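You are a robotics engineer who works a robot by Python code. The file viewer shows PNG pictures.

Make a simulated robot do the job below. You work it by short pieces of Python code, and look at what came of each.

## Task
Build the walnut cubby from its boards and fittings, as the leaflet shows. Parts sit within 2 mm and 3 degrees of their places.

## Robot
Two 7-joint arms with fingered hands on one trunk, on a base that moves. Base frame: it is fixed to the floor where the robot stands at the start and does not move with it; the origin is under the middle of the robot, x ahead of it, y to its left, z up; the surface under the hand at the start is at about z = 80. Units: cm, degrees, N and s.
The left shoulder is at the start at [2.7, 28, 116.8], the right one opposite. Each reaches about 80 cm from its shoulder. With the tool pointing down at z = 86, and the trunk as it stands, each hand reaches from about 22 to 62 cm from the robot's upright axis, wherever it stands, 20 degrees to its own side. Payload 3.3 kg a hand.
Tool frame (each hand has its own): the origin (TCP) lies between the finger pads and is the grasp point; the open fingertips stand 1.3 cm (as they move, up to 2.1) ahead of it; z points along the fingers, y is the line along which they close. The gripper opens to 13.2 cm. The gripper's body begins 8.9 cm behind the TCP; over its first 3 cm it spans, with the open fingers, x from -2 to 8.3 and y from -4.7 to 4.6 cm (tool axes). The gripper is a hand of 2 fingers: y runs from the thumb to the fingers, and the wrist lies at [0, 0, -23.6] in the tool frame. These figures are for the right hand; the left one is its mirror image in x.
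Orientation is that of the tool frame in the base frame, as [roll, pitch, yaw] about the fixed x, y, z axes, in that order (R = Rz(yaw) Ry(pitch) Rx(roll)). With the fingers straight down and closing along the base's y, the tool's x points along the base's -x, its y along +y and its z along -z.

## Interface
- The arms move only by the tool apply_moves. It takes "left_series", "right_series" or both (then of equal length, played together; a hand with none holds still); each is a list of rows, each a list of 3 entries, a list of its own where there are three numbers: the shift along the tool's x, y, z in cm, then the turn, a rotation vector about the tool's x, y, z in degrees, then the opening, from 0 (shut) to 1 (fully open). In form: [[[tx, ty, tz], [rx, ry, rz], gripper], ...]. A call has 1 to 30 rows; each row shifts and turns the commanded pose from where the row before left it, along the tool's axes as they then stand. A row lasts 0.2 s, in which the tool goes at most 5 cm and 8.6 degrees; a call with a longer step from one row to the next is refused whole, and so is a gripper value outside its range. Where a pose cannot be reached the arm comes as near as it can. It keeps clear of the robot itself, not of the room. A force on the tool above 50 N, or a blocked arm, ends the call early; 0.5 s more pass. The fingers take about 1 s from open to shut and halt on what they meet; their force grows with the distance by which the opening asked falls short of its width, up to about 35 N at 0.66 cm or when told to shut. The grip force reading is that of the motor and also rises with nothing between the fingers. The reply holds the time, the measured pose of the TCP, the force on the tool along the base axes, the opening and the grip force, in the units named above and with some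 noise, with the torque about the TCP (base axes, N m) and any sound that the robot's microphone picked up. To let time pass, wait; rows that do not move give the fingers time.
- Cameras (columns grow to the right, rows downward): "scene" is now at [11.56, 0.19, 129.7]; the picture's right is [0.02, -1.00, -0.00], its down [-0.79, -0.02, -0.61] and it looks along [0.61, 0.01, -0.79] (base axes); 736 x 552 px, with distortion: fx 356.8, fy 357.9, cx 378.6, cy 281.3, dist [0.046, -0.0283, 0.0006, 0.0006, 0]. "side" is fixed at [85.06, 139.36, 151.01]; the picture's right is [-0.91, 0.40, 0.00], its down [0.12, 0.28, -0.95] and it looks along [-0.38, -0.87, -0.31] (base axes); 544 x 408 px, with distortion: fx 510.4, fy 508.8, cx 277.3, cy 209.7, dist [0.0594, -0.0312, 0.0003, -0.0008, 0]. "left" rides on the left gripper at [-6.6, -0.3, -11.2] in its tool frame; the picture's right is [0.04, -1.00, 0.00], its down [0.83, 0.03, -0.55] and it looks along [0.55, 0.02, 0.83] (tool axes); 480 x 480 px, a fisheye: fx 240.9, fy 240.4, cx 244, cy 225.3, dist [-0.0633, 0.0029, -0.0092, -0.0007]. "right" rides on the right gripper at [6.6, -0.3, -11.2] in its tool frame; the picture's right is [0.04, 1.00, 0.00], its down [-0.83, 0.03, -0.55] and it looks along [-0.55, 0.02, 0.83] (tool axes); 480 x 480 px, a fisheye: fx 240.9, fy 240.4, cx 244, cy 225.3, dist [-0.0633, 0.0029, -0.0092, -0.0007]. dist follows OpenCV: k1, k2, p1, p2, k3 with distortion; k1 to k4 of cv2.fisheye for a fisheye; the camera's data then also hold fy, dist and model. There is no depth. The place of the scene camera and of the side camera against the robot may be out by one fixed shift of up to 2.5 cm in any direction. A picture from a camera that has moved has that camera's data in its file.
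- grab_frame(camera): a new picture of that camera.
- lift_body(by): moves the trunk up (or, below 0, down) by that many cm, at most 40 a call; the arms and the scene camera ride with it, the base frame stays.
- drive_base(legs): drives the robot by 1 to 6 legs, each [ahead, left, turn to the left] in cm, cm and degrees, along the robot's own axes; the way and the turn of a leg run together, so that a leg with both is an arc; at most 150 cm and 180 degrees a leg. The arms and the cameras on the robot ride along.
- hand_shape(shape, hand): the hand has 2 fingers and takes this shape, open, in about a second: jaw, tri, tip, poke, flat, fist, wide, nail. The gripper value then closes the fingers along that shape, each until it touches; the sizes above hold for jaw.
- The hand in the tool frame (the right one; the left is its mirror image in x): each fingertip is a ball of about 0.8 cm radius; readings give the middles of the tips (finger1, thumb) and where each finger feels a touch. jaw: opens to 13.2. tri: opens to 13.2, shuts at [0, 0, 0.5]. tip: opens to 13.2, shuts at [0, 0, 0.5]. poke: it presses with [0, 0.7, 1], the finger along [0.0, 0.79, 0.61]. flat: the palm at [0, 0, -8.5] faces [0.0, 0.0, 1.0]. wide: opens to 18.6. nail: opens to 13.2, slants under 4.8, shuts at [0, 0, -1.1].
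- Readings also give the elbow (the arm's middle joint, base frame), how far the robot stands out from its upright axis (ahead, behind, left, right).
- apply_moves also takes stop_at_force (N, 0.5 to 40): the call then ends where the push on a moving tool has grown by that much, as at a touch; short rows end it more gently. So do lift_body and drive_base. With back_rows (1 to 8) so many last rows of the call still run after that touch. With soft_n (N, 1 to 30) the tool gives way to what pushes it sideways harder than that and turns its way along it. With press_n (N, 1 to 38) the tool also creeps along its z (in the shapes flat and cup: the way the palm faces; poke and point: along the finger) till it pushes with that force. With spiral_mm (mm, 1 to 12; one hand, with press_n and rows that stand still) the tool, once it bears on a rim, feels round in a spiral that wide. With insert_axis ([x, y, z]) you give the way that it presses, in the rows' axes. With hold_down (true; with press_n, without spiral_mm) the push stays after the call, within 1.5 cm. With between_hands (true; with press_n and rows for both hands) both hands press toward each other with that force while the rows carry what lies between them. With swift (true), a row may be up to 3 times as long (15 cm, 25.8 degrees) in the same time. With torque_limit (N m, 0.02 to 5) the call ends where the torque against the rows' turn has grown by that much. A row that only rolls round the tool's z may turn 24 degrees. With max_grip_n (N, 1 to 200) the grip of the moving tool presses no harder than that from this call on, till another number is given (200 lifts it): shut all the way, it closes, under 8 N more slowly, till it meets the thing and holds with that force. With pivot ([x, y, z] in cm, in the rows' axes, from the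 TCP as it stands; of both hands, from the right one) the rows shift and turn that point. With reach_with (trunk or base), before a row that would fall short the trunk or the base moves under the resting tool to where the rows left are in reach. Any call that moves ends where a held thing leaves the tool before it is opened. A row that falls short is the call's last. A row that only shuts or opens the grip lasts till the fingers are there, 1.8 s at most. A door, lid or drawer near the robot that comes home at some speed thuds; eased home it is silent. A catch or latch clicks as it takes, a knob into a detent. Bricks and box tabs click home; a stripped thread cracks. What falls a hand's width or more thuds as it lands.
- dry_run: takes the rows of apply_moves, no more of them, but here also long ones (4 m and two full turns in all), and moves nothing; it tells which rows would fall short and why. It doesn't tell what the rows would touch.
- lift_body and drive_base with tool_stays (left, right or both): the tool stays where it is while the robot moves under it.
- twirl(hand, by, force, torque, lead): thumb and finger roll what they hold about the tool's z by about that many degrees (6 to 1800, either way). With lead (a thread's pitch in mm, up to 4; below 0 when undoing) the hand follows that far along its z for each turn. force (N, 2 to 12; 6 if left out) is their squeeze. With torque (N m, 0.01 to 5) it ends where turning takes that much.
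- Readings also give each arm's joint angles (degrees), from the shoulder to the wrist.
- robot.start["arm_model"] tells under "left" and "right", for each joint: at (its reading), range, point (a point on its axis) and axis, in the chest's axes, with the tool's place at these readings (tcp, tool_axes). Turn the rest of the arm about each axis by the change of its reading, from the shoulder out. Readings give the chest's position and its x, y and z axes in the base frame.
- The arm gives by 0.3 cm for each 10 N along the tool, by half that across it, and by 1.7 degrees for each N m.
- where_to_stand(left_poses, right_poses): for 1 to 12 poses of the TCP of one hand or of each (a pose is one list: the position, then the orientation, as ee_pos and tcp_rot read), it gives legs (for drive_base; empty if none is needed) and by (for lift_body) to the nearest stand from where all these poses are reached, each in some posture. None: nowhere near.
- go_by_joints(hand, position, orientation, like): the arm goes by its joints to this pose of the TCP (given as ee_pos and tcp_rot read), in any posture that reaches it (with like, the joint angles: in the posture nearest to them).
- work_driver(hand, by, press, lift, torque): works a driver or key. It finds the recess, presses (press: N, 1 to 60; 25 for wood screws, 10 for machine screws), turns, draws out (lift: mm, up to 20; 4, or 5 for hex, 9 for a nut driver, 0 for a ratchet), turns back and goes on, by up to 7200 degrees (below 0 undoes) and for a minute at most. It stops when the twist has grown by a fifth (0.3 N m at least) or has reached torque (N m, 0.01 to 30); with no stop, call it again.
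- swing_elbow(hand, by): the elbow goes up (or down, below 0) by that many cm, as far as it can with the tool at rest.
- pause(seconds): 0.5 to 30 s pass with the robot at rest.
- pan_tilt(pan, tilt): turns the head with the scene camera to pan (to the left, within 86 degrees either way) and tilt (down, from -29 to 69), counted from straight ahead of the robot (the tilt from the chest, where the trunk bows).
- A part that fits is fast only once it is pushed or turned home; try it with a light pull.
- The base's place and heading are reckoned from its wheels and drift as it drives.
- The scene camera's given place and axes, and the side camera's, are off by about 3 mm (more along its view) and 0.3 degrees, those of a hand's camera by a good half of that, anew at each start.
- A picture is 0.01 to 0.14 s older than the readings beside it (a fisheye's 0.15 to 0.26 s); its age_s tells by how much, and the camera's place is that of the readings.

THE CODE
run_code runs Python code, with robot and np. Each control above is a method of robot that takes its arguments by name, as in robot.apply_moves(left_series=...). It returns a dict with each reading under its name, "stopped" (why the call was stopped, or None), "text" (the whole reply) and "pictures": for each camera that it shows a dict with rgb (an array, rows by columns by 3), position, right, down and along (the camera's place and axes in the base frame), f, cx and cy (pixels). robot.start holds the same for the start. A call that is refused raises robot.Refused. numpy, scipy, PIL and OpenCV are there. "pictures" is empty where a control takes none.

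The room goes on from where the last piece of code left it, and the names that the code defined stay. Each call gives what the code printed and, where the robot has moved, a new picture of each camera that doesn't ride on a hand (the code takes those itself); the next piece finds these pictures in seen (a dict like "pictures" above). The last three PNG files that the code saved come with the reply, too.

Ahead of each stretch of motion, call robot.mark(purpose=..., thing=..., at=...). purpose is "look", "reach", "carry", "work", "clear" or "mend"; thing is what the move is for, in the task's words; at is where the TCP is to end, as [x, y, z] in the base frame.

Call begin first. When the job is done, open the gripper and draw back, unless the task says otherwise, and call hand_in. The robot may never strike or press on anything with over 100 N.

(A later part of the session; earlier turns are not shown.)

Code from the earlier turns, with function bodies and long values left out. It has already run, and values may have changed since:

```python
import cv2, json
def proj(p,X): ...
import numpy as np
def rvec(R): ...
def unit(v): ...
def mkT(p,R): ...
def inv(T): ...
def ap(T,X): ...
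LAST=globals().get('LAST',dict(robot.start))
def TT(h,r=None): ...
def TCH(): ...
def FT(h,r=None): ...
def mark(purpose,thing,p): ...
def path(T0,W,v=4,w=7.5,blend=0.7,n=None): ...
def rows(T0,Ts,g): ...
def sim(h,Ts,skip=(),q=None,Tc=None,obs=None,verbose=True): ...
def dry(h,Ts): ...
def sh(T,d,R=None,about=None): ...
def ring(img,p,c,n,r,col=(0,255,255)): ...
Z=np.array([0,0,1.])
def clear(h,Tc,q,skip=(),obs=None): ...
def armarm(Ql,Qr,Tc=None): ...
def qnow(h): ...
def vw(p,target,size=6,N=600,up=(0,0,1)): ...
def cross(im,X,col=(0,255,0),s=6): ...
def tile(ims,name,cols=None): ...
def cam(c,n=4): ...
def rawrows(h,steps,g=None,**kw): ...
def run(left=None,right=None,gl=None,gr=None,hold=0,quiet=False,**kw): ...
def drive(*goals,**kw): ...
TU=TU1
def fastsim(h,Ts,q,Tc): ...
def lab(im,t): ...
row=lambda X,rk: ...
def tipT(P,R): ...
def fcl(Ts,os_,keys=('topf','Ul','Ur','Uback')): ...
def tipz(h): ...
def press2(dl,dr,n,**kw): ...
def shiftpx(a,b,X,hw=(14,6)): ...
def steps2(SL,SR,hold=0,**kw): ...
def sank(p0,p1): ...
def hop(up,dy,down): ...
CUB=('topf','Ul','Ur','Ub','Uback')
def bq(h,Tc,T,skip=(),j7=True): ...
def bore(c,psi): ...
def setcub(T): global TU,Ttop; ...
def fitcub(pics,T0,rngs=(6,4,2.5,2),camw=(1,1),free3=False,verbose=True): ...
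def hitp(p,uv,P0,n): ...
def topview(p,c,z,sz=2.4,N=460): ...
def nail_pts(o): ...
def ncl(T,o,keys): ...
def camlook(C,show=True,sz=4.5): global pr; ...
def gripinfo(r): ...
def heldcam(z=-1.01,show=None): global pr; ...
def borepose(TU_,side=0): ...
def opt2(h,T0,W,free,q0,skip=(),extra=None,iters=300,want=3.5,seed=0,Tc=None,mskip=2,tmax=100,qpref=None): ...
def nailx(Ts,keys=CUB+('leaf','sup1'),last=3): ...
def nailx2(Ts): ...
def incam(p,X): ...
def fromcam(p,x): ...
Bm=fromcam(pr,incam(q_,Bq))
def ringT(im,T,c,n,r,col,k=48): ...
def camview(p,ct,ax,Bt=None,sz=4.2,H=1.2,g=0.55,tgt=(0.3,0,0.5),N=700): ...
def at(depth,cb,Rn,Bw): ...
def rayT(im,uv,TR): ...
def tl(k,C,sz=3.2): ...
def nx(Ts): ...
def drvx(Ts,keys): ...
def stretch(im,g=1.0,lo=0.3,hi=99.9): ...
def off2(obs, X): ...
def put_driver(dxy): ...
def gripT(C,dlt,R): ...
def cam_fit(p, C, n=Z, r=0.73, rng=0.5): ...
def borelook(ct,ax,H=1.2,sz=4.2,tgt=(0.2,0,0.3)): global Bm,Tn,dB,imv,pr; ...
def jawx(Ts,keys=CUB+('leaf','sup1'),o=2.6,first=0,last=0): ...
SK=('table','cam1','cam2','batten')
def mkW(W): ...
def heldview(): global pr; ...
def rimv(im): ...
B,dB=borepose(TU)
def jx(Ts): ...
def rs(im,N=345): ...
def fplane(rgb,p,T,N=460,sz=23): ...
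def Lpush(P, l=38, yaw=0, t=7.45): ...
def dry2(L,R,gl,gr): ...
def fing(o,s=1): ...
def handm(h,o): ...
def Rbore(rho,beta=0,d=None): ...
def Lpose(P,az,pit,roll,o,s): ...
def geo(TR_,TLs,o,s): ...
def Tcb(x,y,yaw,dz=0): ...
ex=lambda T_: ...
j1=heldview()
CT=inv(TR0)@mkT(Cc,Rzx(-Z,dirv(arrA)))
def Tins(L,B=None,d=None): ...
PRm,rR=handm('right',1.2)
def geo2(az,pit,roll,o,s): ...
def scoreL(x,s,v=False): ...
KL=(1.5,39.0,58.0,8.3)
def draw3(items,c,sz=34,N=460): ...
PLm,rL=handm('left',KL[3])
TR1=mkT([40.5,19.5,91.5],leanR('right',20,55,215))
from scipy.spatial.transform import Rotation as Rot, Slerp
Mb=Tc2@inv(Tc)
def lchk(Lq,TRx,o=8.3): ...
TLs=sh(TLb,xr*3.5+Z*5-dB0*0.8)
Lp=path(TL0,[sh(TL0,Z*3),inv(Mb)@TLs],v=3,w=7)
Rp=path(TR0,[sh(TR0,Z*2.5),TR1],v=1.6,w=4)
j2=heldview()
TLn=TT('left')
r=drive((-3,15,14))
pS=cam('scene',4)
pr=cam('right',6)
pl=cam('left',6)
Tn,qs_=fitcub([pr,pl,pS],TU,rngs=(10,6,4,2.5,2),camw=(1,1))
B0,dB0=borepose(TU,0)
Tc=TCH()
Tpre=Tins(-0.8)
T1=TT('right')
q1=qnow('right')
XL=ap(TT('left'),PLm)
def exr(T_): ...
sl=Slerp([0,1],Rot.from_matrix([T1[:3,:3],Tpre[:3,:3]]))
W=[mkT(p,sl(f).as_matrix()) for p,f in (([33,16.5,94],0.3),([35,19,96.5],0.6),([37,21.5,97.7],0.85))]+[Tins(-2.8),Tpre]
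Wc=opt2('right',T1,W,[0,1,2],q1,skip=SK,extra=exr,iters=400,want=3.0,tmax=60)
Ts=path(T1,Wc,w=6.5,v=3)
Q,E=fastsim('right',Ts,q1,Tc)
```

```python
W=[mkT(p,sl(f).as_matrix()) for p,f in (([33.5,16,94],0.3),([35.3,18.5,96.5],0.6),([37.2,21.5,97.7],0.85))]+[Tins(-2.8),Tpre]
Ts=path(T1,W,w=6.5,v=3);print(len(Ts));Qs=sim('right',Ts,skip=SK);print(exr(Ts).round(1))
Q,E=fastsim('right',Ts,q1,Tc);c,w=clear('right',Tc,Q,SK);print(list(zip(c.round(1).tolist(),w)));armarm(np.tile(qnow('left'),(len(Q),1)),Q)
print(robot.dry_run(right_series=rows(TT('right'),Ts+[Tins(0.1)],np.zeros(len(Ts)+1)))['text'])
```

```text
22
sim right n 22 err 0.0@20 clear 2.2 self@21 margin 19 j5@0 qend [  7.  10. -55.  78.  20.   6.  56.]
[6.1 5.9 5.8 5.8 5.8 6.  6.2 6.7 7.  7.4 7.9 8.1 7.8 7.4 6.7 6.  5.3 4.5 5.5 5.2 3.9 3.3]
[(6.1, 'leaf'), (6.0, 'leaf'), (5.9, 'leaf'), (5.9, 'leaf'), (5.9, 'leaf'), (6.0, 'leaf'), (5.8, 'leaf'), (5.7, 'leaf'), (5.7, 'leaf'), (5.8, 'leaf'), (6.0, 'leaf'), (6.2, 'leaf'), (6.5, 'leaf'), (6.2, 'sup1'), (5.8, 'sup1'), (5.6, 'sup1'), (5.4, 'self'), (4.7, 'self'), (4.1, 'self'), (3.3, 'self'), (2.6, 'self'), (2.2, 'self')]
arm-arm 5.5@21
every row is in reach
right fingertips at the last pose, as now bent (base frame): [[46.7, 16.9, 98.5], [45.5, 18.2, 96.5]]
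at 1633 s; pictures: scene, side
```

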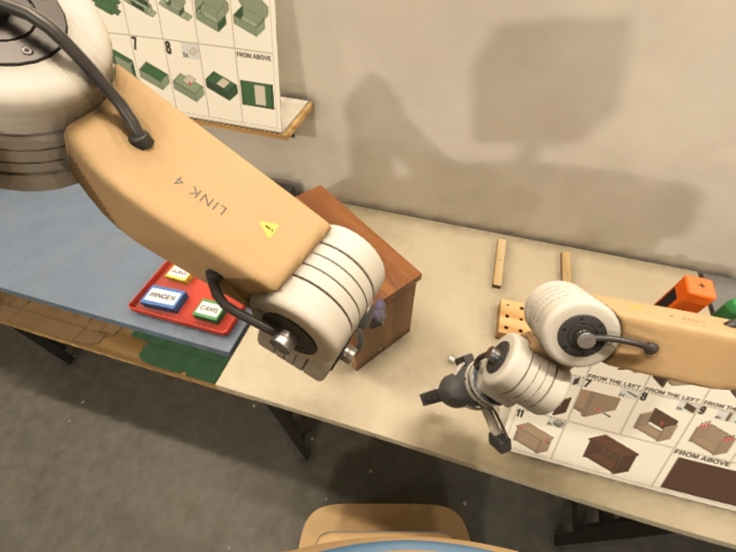

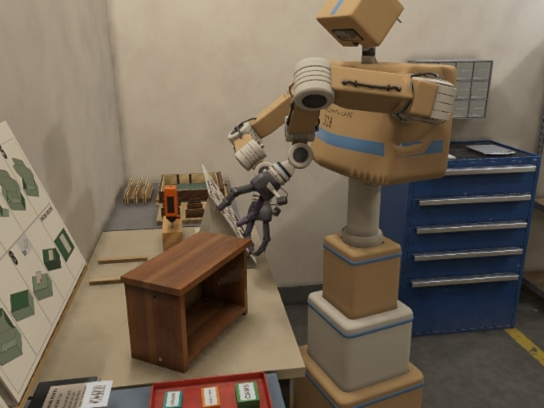

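```python
mark('carry','cam lock',Tpre[:3,3])
r=run(right=Ts,gr=0.0,hold=1);gripinfo(r)
ct=CT[:3,3].copy();AXT=CT[:3,2].copy();SIDE=0
bt=borelook(ct,AXT,H=1.24)
```

```text
t 1637.8 stopped: None chest z 137.79 {'right_touch': [[-0.21, 0.71, 0.45], [-0.18, -0.61, 0.5]]}
  right p [40.18 25.64 97.53] z [0.661, 0.745, -0.09] y [0.525, -0.374, 0.764] F [ 0.7  0.  -0.1] M [ 0.03 -0.   -0.03] open 1.07 gf 2.7 tips [[0.01, 1.34, 0.55], [0.03, -1.43, 0.52]] q [6, 10, -54, 79, 19, 6, 55]
p [40.18 25.64 97.53] F [ 0.7  0.  -0.1] None touch [[-0.21, 0.71, 0.45], [-0.18, -0.61, 0.5]] tips [[0.01, 1.34, 0.55], [0.03, -1.43, 0.52]] open 1.07 gf 2.7
n 240 mad 0.13 centre [50.53 39.36] yaw 54.47 d [-0.21  0.04  0.35] cams [[0.0, -0.0, -0.06, 0.03, -0.05, -0.0]]
bore in tool [ 0.35 -0.02  2.15] axis [ 0.14 -0.    0.99] [41.4  27.44 97.54]
at 1638 s; pictures: scene, side, a.png
```

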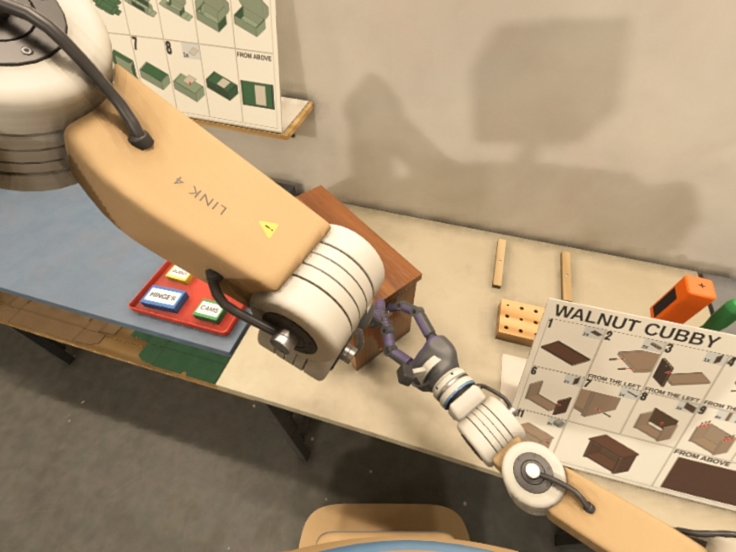

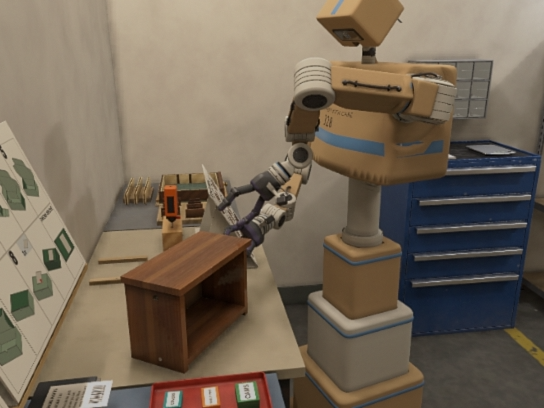

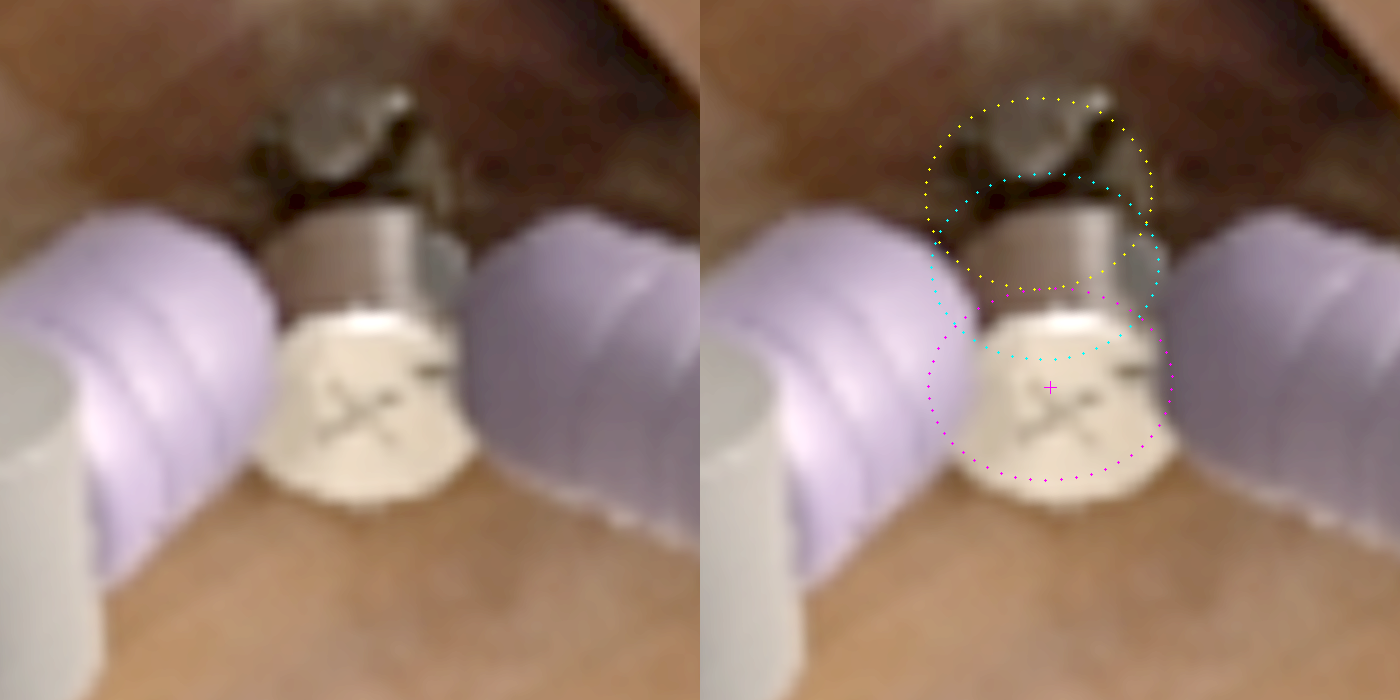

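```python
def faceview(p,c,ex,ey,sz=3.2,N=690,lo=None,hi=None,g=0.6):
    gg=(np.arange(N)-(N-1)/2)*sz/N;X=c+gg[None,:,None]*ex-gg[:,None,None]*ey
    uv=proj(p,X.reshape(-1,3)).reshape(N,N,2).astype(np.float32);o=cv2.remap(p['rgb'].astype(np.float32),uv[...,0],uv[...,1],cv2.INTER_CUBIC)
    lo=np.percentile(o,0.5) if lo is None else lo;hi=np.percentile(o,99) if hi is None else hi
    o=(255*np.clip((o-lo)/(hi-lo),0,1)**g).astype(np.uint8)
    for t in np.linspace(0,2*np.pi,36,endpoint=False): cv2.circle(o,(int(N/2+0.75*np.cos(t)*N/sz),int(N/2+0.75*np.sin(t)*N/sz)),1,(0,255,255),-1)
    cv2.drawMarker(o,(N//2,N//2),(0,255,255),0,12);return o
pr=cam('right',16);TR=pr['TR'];ey_=unit(TR[:3,0]-dB*(TR[:3,0]@dB));ex_=TR[:3,1]
ct=np.array([-0.22,0.07,0.26])
tile([faceview(pr,Bm,ex_,ey_,hi=75,g=0.8),faceview(pr,ap(TR,ct),ex_,ey_,g=1.3)],'a.png')
pl=cam('left',8);im=stretch(vw(pl,Bm-dB*1.2,7,690),0.6);ring(im['rgb'],im,Bm,dB,0.75,(255,255,0));ringT(im,TR,ct,unit(AXT),0.735,(255,0,255));ringT(im,TR,ct+1.24*unit(AXT),unit(AXT),0.735,(0,255,255));tile([im],'b.png')
```

```text
at 1638 s; pictures: a.png, b.png
```

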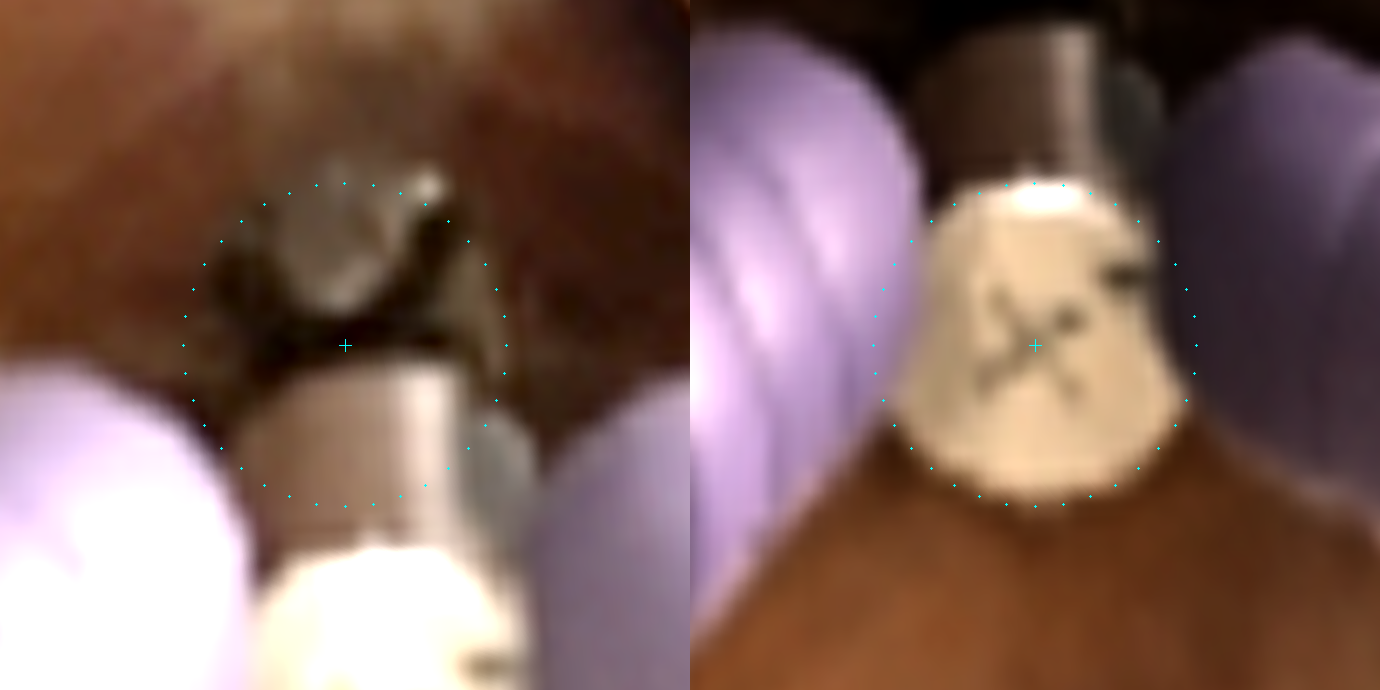

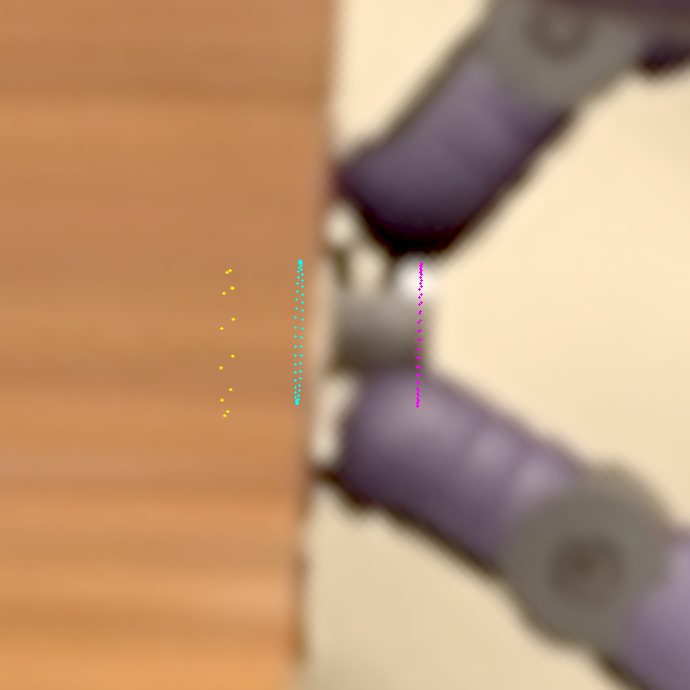

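```python
nb=TR[:3,:3].T@dB
r=rawrows('right',[np.array([0.28,-0.02,0])+nb*0.1,np.array([0.12,-0.01,0])+nb*0.33,np.zeros(3),np.zeros(3)]);gripinfo(r)
print('moved',ap(inv(TR),TT('right')[:3,3]).round(2))
ct=np.array([-0.19,0.07,0.26]);AXT=unit([0.09,0,1])
bt=borelook(ct,AXT,H=1.24)
```

```text
p [40.23 26.35 97.8 ] F [-0.3  0.4 -0.8] None touch [[-0.25, 0.87, 0.43], [-0.17, -0.56, 0.51]] tips [[0.01, 1.34, 0.55], [0.03, -1.43, 0.52]] open 1.07 gf 3.2
moved [ 0.53 -0.03  0.54]
n 238 mad 0.06 centre [50.69 39.33] yaw 53.58 d [-0.05  0.01 -0.54] cams [[0.0, -0.0, -0.07, -0.08, 0.02, 0.0]]
bore in tool [-0.09 -0.01  1.68] axis [0.13 0.01 0.99] [41.38 27.56 97.58]
at 1639 s; pictures: scene, side, a.png
```

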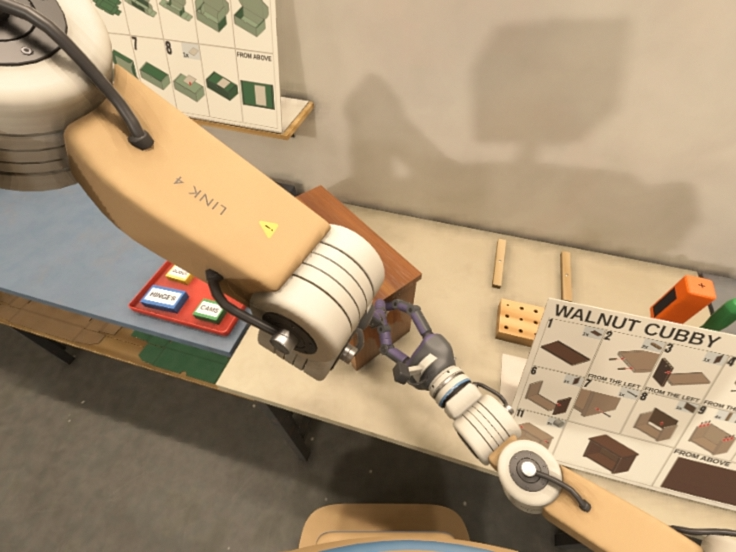

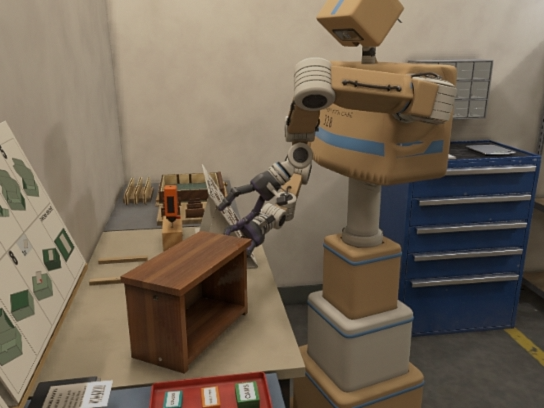

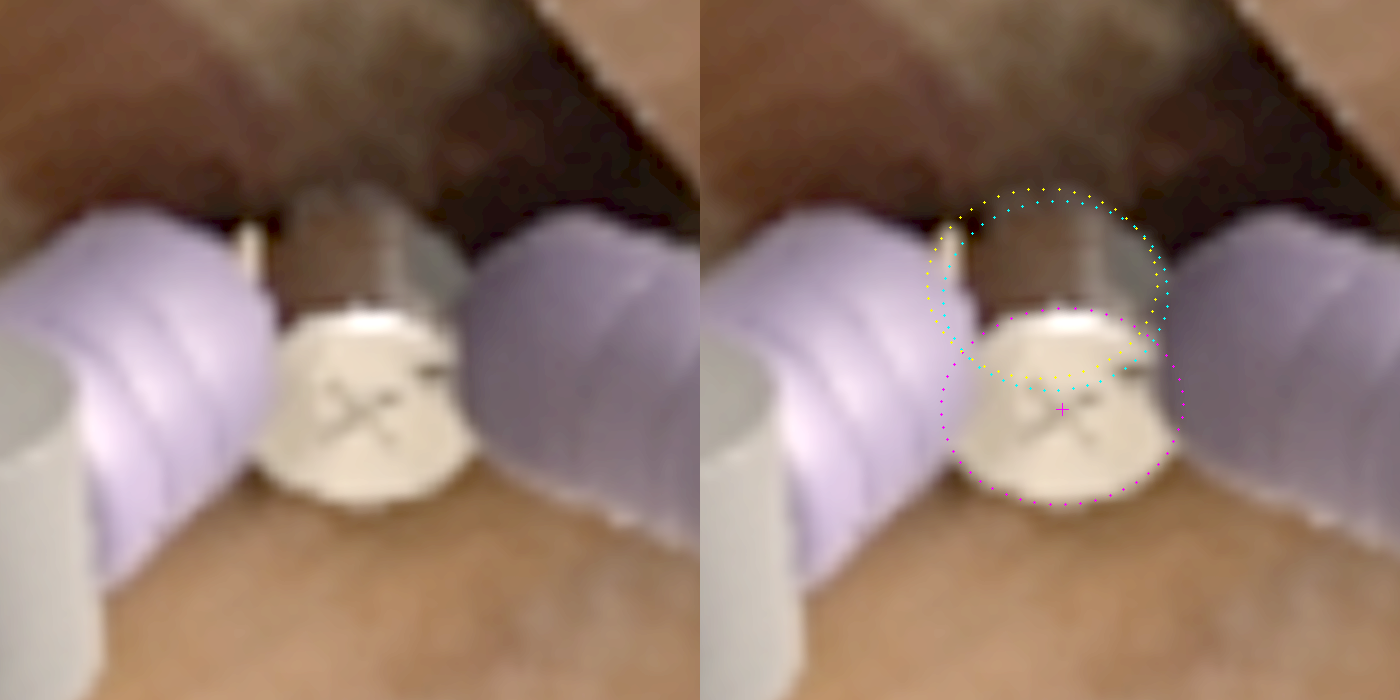

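```python
TR=pr['TR'];nb=TR[:3,:3].T@dB0
r=rawrows('right',[nb*0.07]*3+[np.zeros(3)],stop_at_force=2);gripinfo(r);print('moved',ap(inv(TR),TT('right')[:3,3]).round(2))
TRn=TT('right');Ctop=ap(TRn,ct);xr=TRn[:3,0]
TLb=Lpose(Ctop-dB0*(0.85+0.7),*KL,1,) ;TLb=sh(TLb,-TLb[:3,:3]@(np.array(LAST['left_fingertips'][0])-fing(KL[3],1)[0][0]))
TLv=sh(TLb,xr*3.5-dB0*1.3);TLb1=sh(TLb,xr*1.2-dB0*0.3)
Lq=path(TT('left'),[TLv,TLb1],v=1.3);lchk(Lq,TRn);sim('left',Lq,skip=SK+CUB)
print(robot.dry_run(left_series=rows(TT('left'),Lq+[TLb,sh(TLb,dB0*1.3)],np.full(len(Lq)+2,0.446)))['text'])
```

```text
p [40.23 26.37 97.67] F [ 0.5 -0.3  0.7] stopped in row 4 (right hand): the force on the tool changed by as much as was asked; the commanded pose now lies on the row's line, as far along as the tool got touch [[-0.03, 0.91, 0.67], [0.07, -0.82, 0.66]] tips [[0.07, 1.41, 0.47], [0.03, -1.43, 0.52]] open 1.03 gf 3.0
moved [-0.07 -0.11  0.02]
 cub [2.7 2.1 1.8 1.9 2.  2.  2.  2.1] 
 rh  [4.1 3.4 2.9 2.5 2.1 1.6 1.  0.8]
sim left n 8 err 0.0@3 clear 5.1 self@0 margin 11 j2@7 qend [  93.  -12. -133.   98.  -53.  -53.   41.]
every row is in reach
left fingertips at the last pose, as now bent (base frame): [[45.3, 17.0, 97.5], [51.5, 21.2, 104.1]]
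at 1641 s; pictures: scene, side
```

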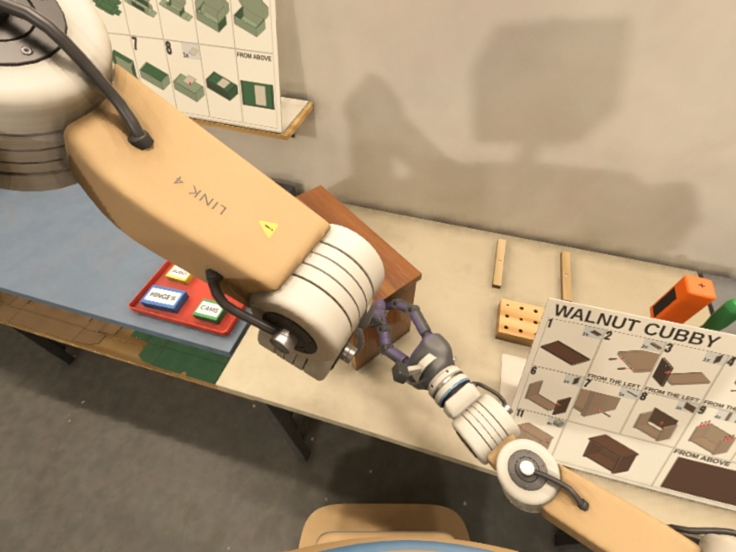

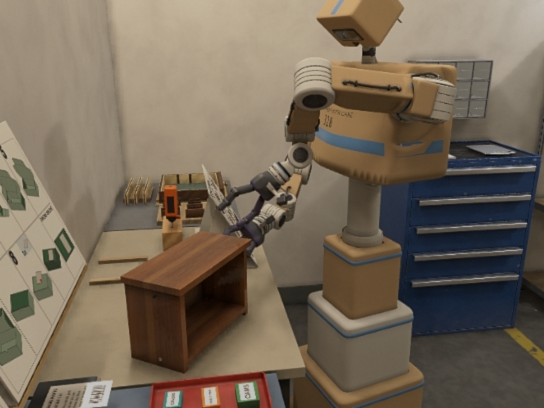

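```python
bt=borelook(ct,AXT,H=1.24)
```

```text
n 238 mad 0.06 centre [50.64 39.24] yaw 53.51 d [-0.09 -0.09 -0.61] cams [[0.0, 0.0, 0.0, -0.04, 0.02, 0.0]]
bore in tool [-0.08  0.04  1.56] axis [0.13 0.01 0.99] [41.32 27.48 97.5 ]
at 1641 s; pictures: a.png
```

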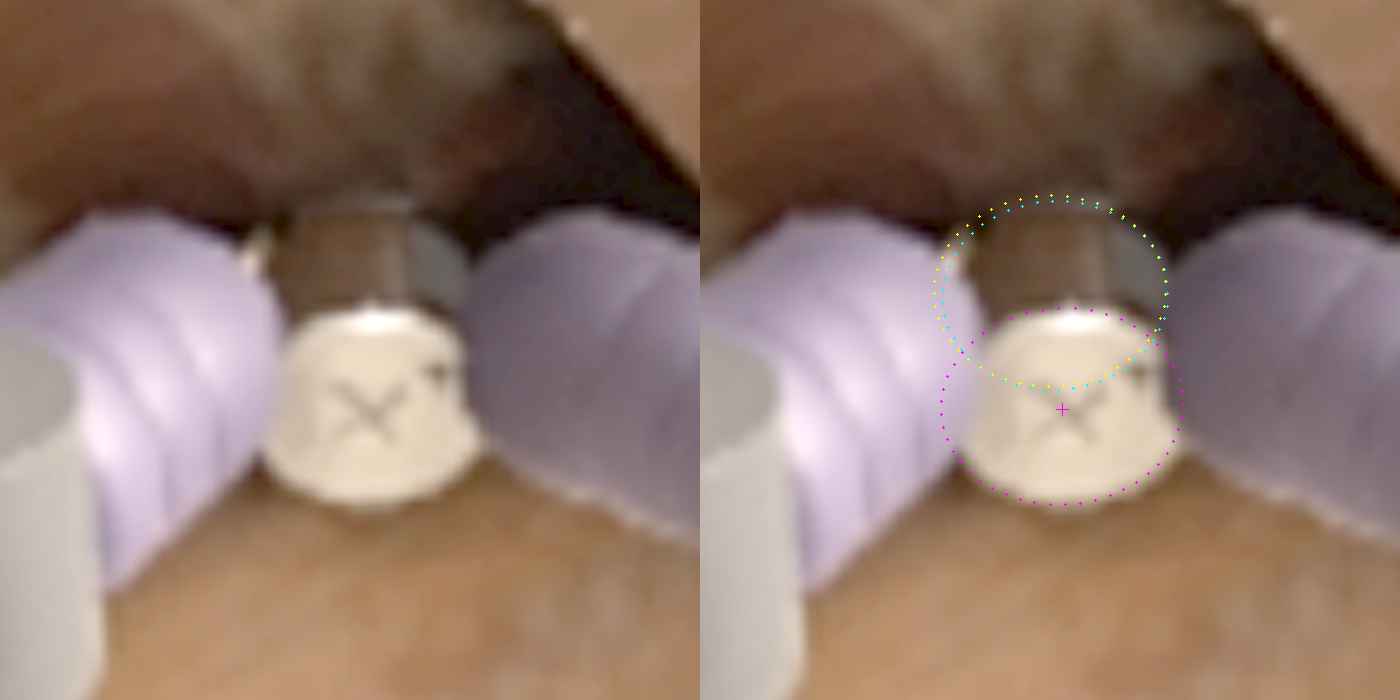

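```python
mark('reach','cam lock',TLb[:3,3])
r=run(left=Lq,hold=1)
def twolook(sz=7):
    global pr,pl
    pr=cam('right',8);pl=cam('left',8);TR=pr['TR'];TL=TT('left');PLb=ap(TL,LAST['left_fingertips'][0])
    print('left ball in right tool',ap(inv(TR),PLb).round(2),'FL',FT('left')[0].round(1),'FR',FT('right')[0].round(1))
    o=[]
    for p,up in ((pr,TR[:3,0]),(pl,Z)):
        im=stretch(vw(p,ap(TR,ct),sz,690,up=up),0.6);ringT(im,TR,ct,unit(AXT),0.735,(255,0,255));cross(im,PLb,(0,255,0));cross(im,ap(TR,ct),(255,0,255));ring(im['rgb'],im,Bm,dB,0.75,(255,255,0));o.append(im)
    tile(o,'a.png');return ap(inv(TR),PLb)
twolook()
```

```text
t 1642.5 stopped: None chest z 138.03 {'right_touch': [[-0.12, 0.83, 0.55], [-0.09, -0.6, 0.49]]}
  left p [ 40.99  28.15 101.81] z [0.777, 0.022, -0.629] y [-0.518, -0.544, -0.66] F [-0.3 -0.3 -0.3] M [ 0.01 -0.02  0.01] open 8.11 gf 0.0 tips [[-0.02, 4.83, 0.5], [-0.08, -4.96, 0.52]] q [87, -6, -124, 98, -57, -58, 33]
left ball in right tool [ 0.66  0.06 -1.55] FL [-0.3 -0.3 -0.3] FR [-0.3 -0.7 -0.4]
at 1643 s; pictures: scene, side, a.png
```

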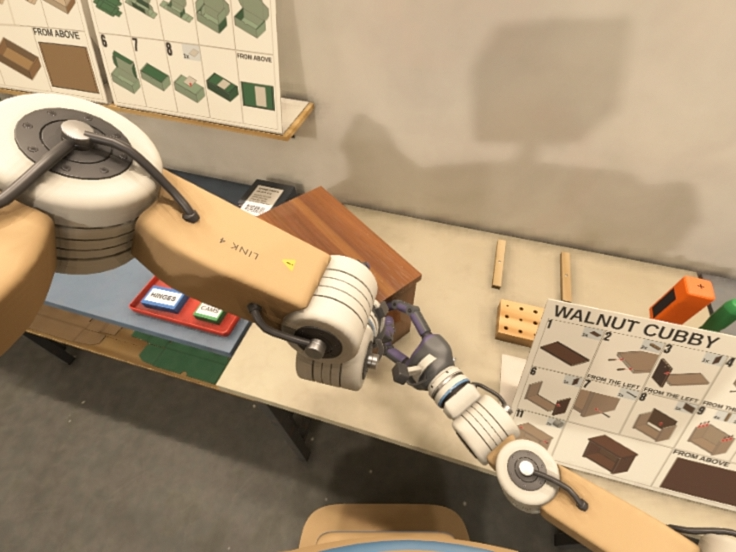

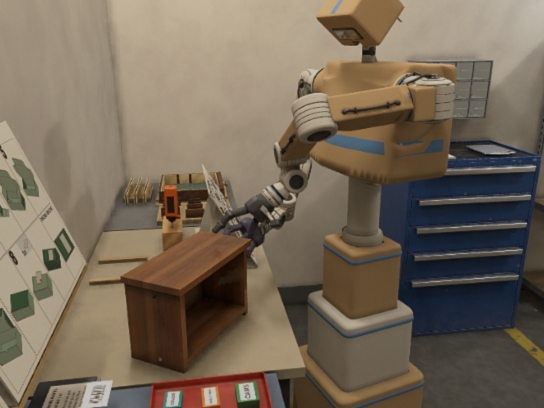

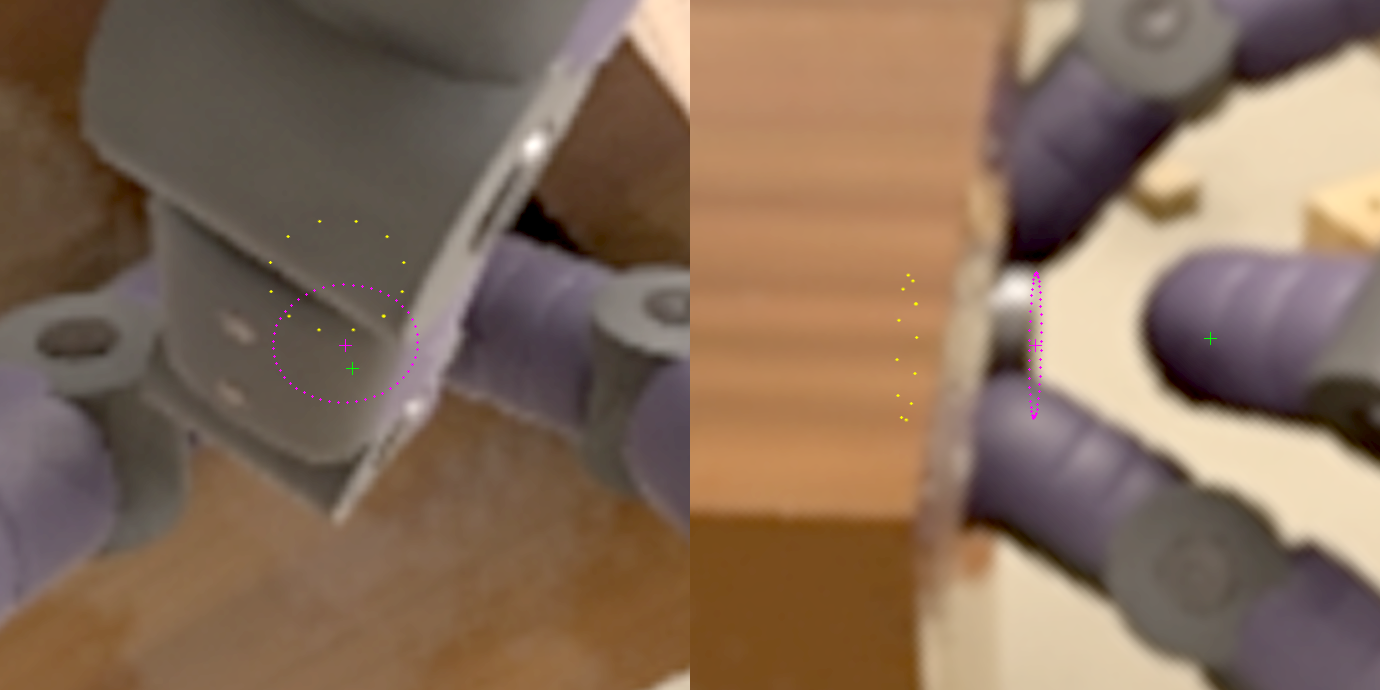

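```python
def lmove(tgt,n=3,hold=1,**kw):
    TR=TT('right');TL=TT('left');PLb=ap(TL,LAST['left_fingertips'][0]);d=TL[:3,:3].T@(ap(TR,tgt)-PLb)
    return rawrows('left',[d/n]*n+[np.zeros(3)]*hold,**kw)
r=lmove([-0.3,0.08,-0.95],3);print(r['stopped'],r.get('left_touch'),r.get('right_touch'))
twolook()
```

```text
None None [[-0.17, 0.82, 0.64], [-0.25, -0.62, 0.46]]
left ball in right tool [-0.29  0.   -0.94] FL [ 0.4 -0.  -0.4] FR [ 0.5  0.5 -0.7]
at 1644 s; pictures: scene, side, a.png
```

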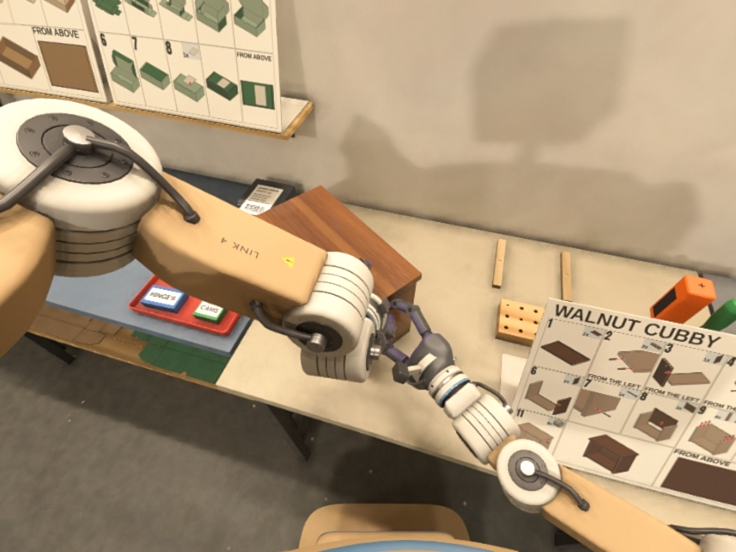

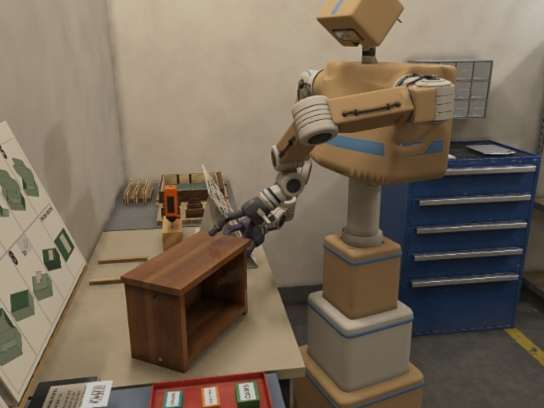

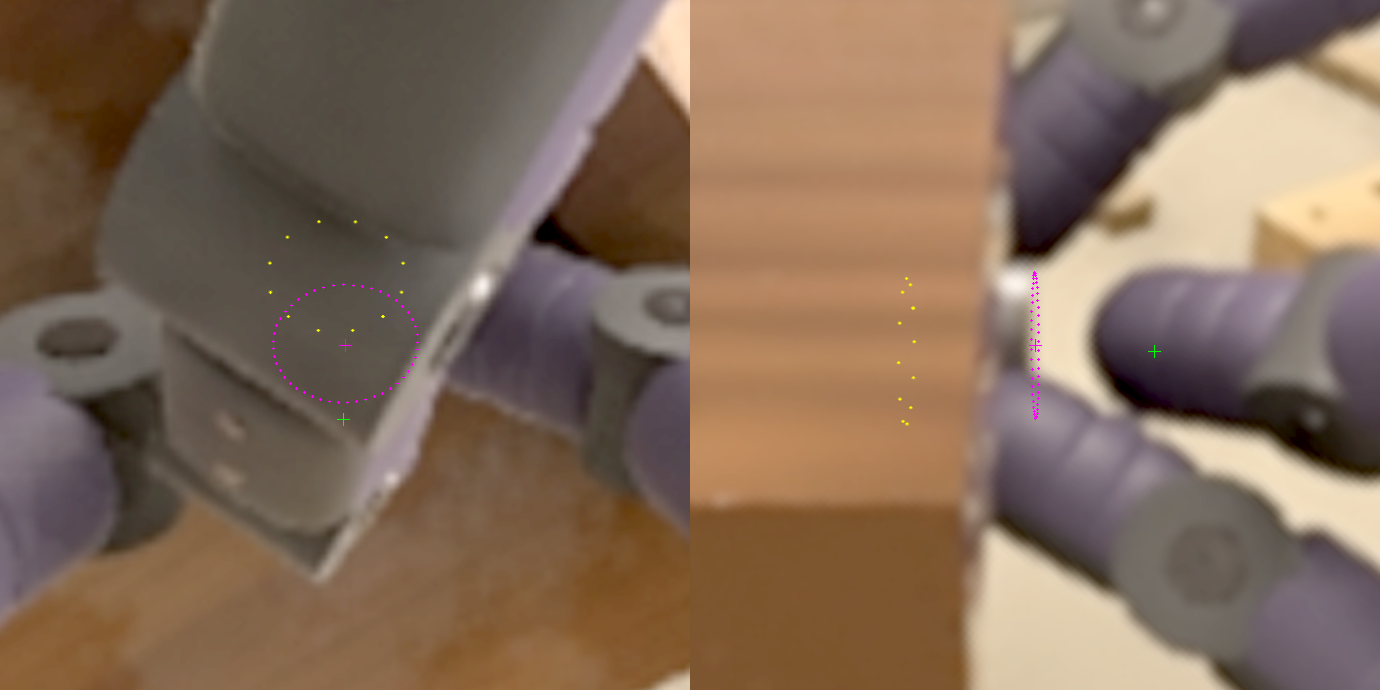

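```python
def sidelook(sz=5):
    global pl
    pl=cam('left',8);im=stretch(vw(pl,Bm-dB*1.2,sz,460,up=Z),0.6);ring(im['rgb'],im,Bm,dB,0.75,(255,255,0))
    for k in (0.5,1.0,1.5,2.0): cross(im,Bm-dB*k,(0,255,255),3)
    TL=TT('left');e=ap(TL,LAST['left_fingertips'][0])-Bm
    print('left ball: out %.2f'%(-e@dB),'side',(e-dB*(e@dB)).round(2),'| along axis FL %.1f FR %.1f'%(FT('left')[0]@dB,FT('right')[0]@dB),'R tips',LAST['right_fingertips'],LAST['right_grip_force'])
    return im
def lpush(d,n,hold=2,**kw):
    s=TT('left')[:3,:3].T@dB0;r=rawrows('left',[s*d/n]*n+[np.zeros(3)]*hold,**kw);print(r['stopped'],'L',r.get('left_touch'),'R',r.get('right_touch'),r.get('left_mean force'),r.get('heard'));return r
k0=sidelook()
mark('work','cam lock',TT('left')[:3,3]+dB0*1.6)
r=lpush(0.78,5);k1=sidelook();tile([k0,k1],'a.png')
```

```text
left ball: out 2.52 side [-0.07  0.05  0.1 ] | along axis FL 0.2 FR 0.7 R tips [[0.07, 1.41, 0.47], [0.03, -1.43, 0.52]] 3.2
None L [[-0.58, 4.93, 0.72], None] R [[-0.17, 0.87, 0.65], [0.0, -0.83, 0.58]] [-0.74, -0.76, -0.05] None
left ball: out 2.05 side [-0.08  0.06 -0.03] | along axis FL -1.5 FR 0.4 R tips [[0.07, 1.41, 0.47], [0.03, -1.43, 0.52]] 3.1
at 1645 s; pictures: scene, side, a.png
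```

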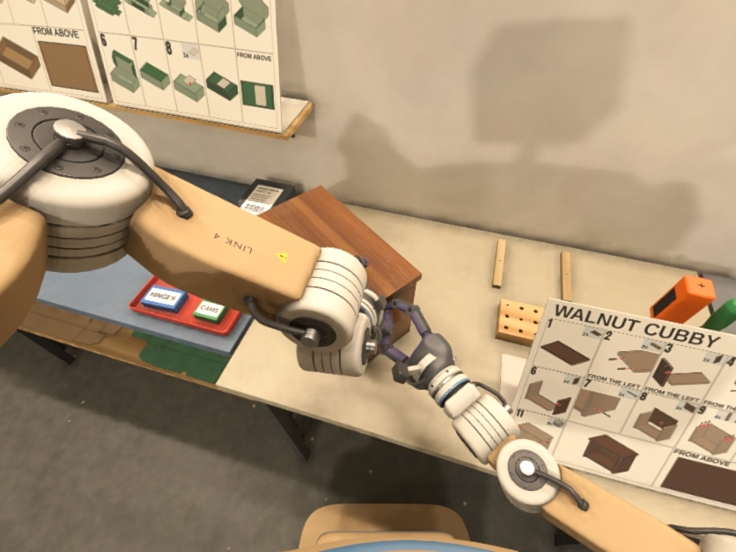

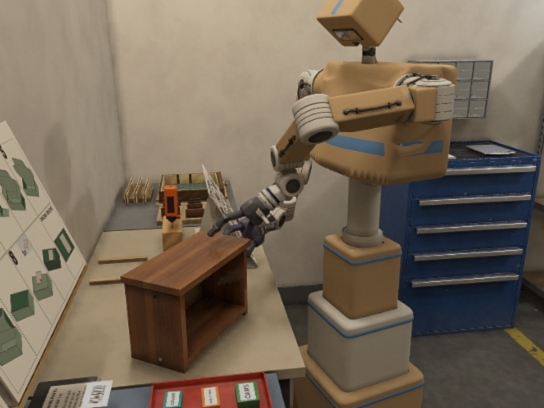

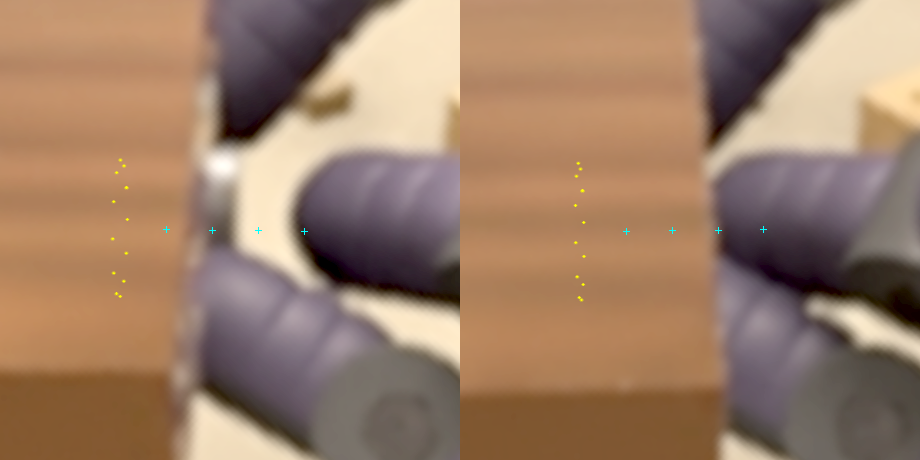

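```python
TR=TT('right');TL=TT('left');print('touch in right tool',ap(inv(TR),ap(TL,r['left_touch'][0])).round(2),'ball',ap(inv(TR),ap(TL,LAST['left_fingertips'][0])).round(2))
print((TR[:3,:3].T@TL[:3,:3]).round(2),LAST['left_fingertips'],rvec(TL[:3,:3]@TLb[:3,:3].T).round(2),r['text'])
twolook(6)
```

```text
touch in right tool [-0.24 -0.49 -0.01] ball [-0.32 -0.09 -0.47]
[[-0.39 -0.44 -0.81]
 [ 0.82 -0.57 -0.08]
 [-0.43 -0.69  0.59]] [[-0.03, 5.05, 0.48], [-0.08, -4.96, 0.52]] [-0.08 -0.01  0.03] clock: 1645.2
left_ee_pos: [47.73, 19.07, 101.11]
left_tcp_rot: [-133.7, -24.4, -79.0]
left_wrist_force: [-1.2, -0.9, 0.4]
left_mean force: [-0.74, -0.76, -0.05]
left_ft_torque: [-0.04, 0.05, 0.01]
left_opening: 8.42
left_grip_force: 0.1
left_shape: wide
left_fingertips: [[-0.03, 5.05, 0.48], [-0.08, -4.96, 0.52]]
left_touch: [[-0.58, 4.93, 0.72], -]
left_joint angles: [87.5, -5.1, -125.9, 95.4, -50.2, -56.8, 26.4]
left_elbow: [30.36, 38.89, 134.89]
right_ee_pos: [45.24, 17.32, 97.7]
right_tcp_rot: [96.8, -39.8, 122.1]
right_wrist_force: [0.5, 0.1, 0.6]
right_mean force: [-0.65, 0.08, -0.26]
right_ft_torque: [0.02, 0.01, -0.01]
right_opening: 1.03
right_grip_force: 3.1
right_shape: jaw
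right_fingertips: [[0.07, 1.41, 0.47], [0.03, -1.43, 0.52]]
right_touch: [[-0.17, 0.87, 0.65], [0.0, -0.83, 0.58]]
right_joint angles: [6.7, 8.9, -54.2, 78.2, 18.6, 5.8, 54.6]
right_elbow: [8.87, -15.13, 109.08]
left joints allow a turn about the tool's z of: [40.0, -330.0]
trunk travel left (down, up): [-66.0, 10.1]
robot x, y, heading: [1.07, 14.71, 2.4]
stands out: [52.0, 29.0, 33.8, 37.6]
chest position: [1.12, 14.93, 137.91]
chest axes: [[0.9992, 0.0393, -0.0044], [-0.0393, 0.9992, 0.0006], [0.0044, -0.0004, 1.0]]
head pan, tilt: [0.1, 51.9]
left ball in right tool [-0.32 -0.09 -0.47] FL [-1.  -1.1  0.4] FR [0.5 0.2 0.6]
at 1645 s; pictures: a.png
```

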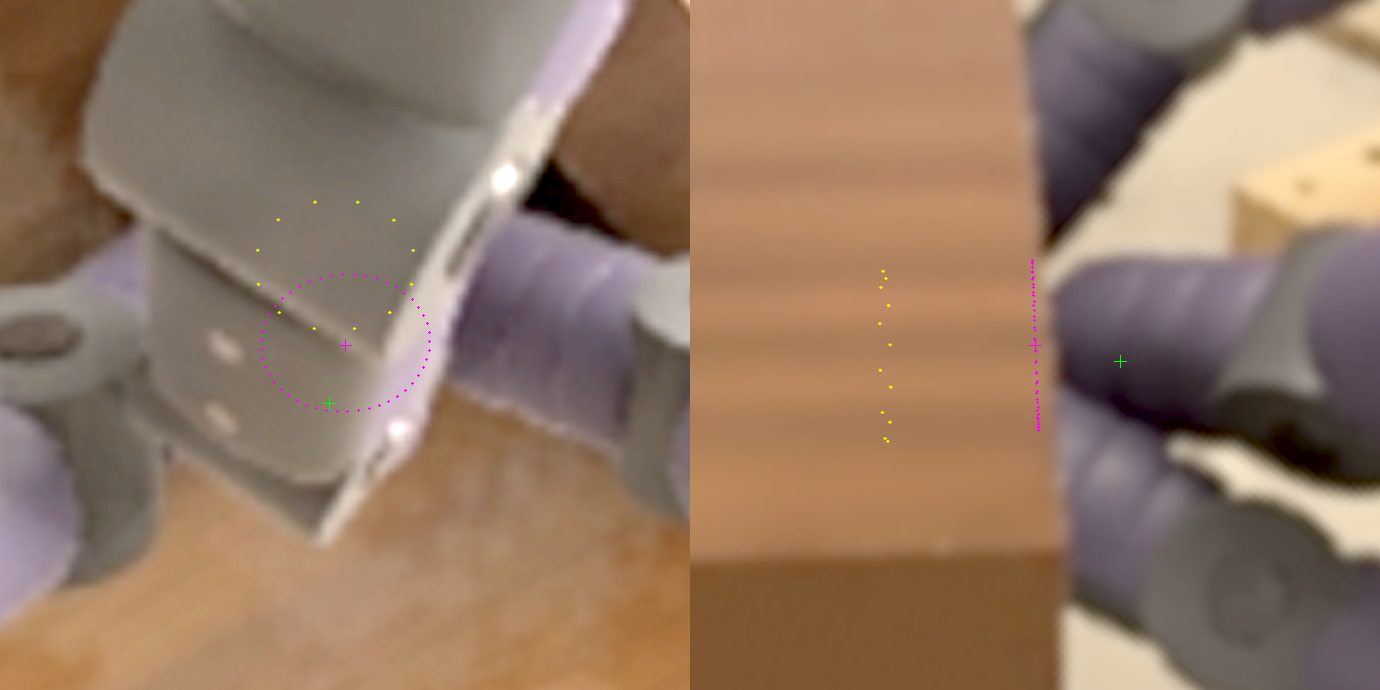

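```python
r=lpush(0.2,2,hold=3,max_grip_n=200);print(LAST['left_fingertips'],r['right_mean force']);k2=sidelook();tile([k1,k2],'a.png')
```

```text
None L [[-0.54, 4.8, 0.85], None] R [[-0.16, 0.85, 0.74], [0.09, -0.91, 0.69]] [-1.71, -2.23, 1.14] None
[[-0.03, 5.05, 0.48], [-0.08, -4.96, 0.52]] [0.07, 0.42, -0.15]
left ball: out 1.96 side [-0.11  0.08  0.08] | along axis FL -3.9 FR 0.7 R tips [[0.07, 1.41, 0.47], [0.03, -1.43, 0.52]] 3.3
at 1647 s; pictures: scene, side, a.png
```

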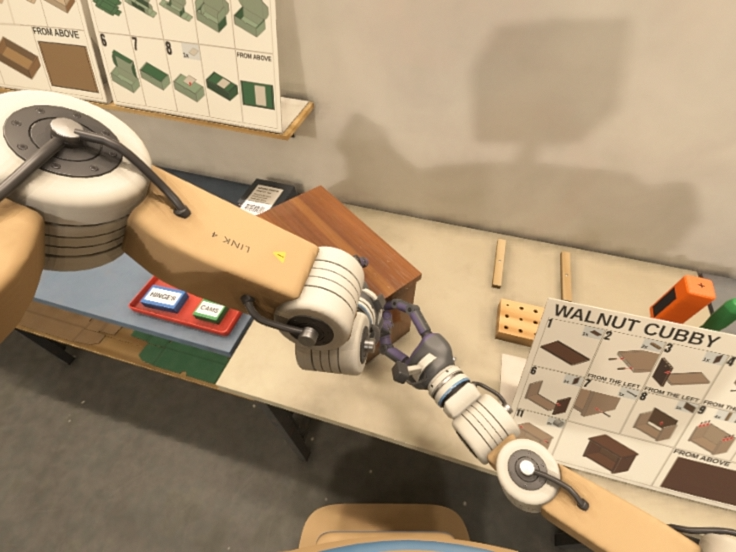

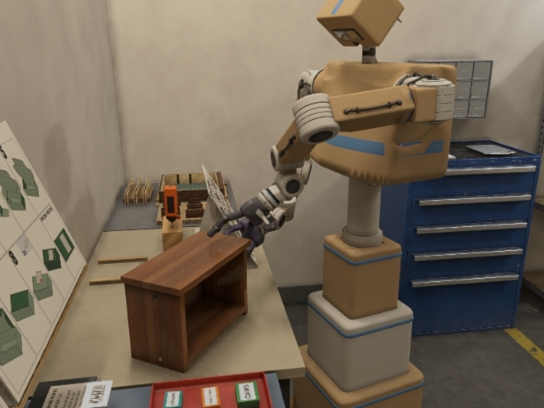

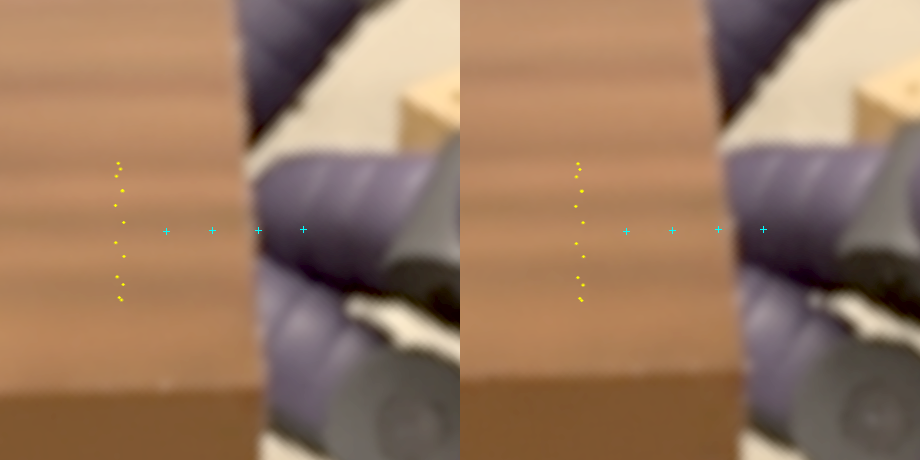

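```python
r=rawrows('right',[np.zeros(3)]*5,max_grip_n=1);print(r['stopped'],'L',r.get('left_touch'),'R',r.get('right_touch'),r['left_mean force'],r['right_mean force'],r.get('heard'),LAST['left_fingertips']);k3=sidelook();tile([k2,k3],'a.png')
```

```text
None L [[-0.54, 4.69, 0.75], None] R [[0.17, 1.08, 1.13], [-0.09, -0.78, 0.51]] [-2.36, -2.41, -0.02] [-0.1, 0.51, -0.12] None [[-0.05, 4.93, 0.63], [-0.08, -4.96, 0.52]]
left ball: out 1.76 side [-0.02  0.01  0.06] | along axis FL -3.2 FR 0.1 R tips [[0.07, 1.41, 0.47], [0.03, -1.43, 0.52]] 1.3
at 1648 s; pictures: scene, side, a.png
```

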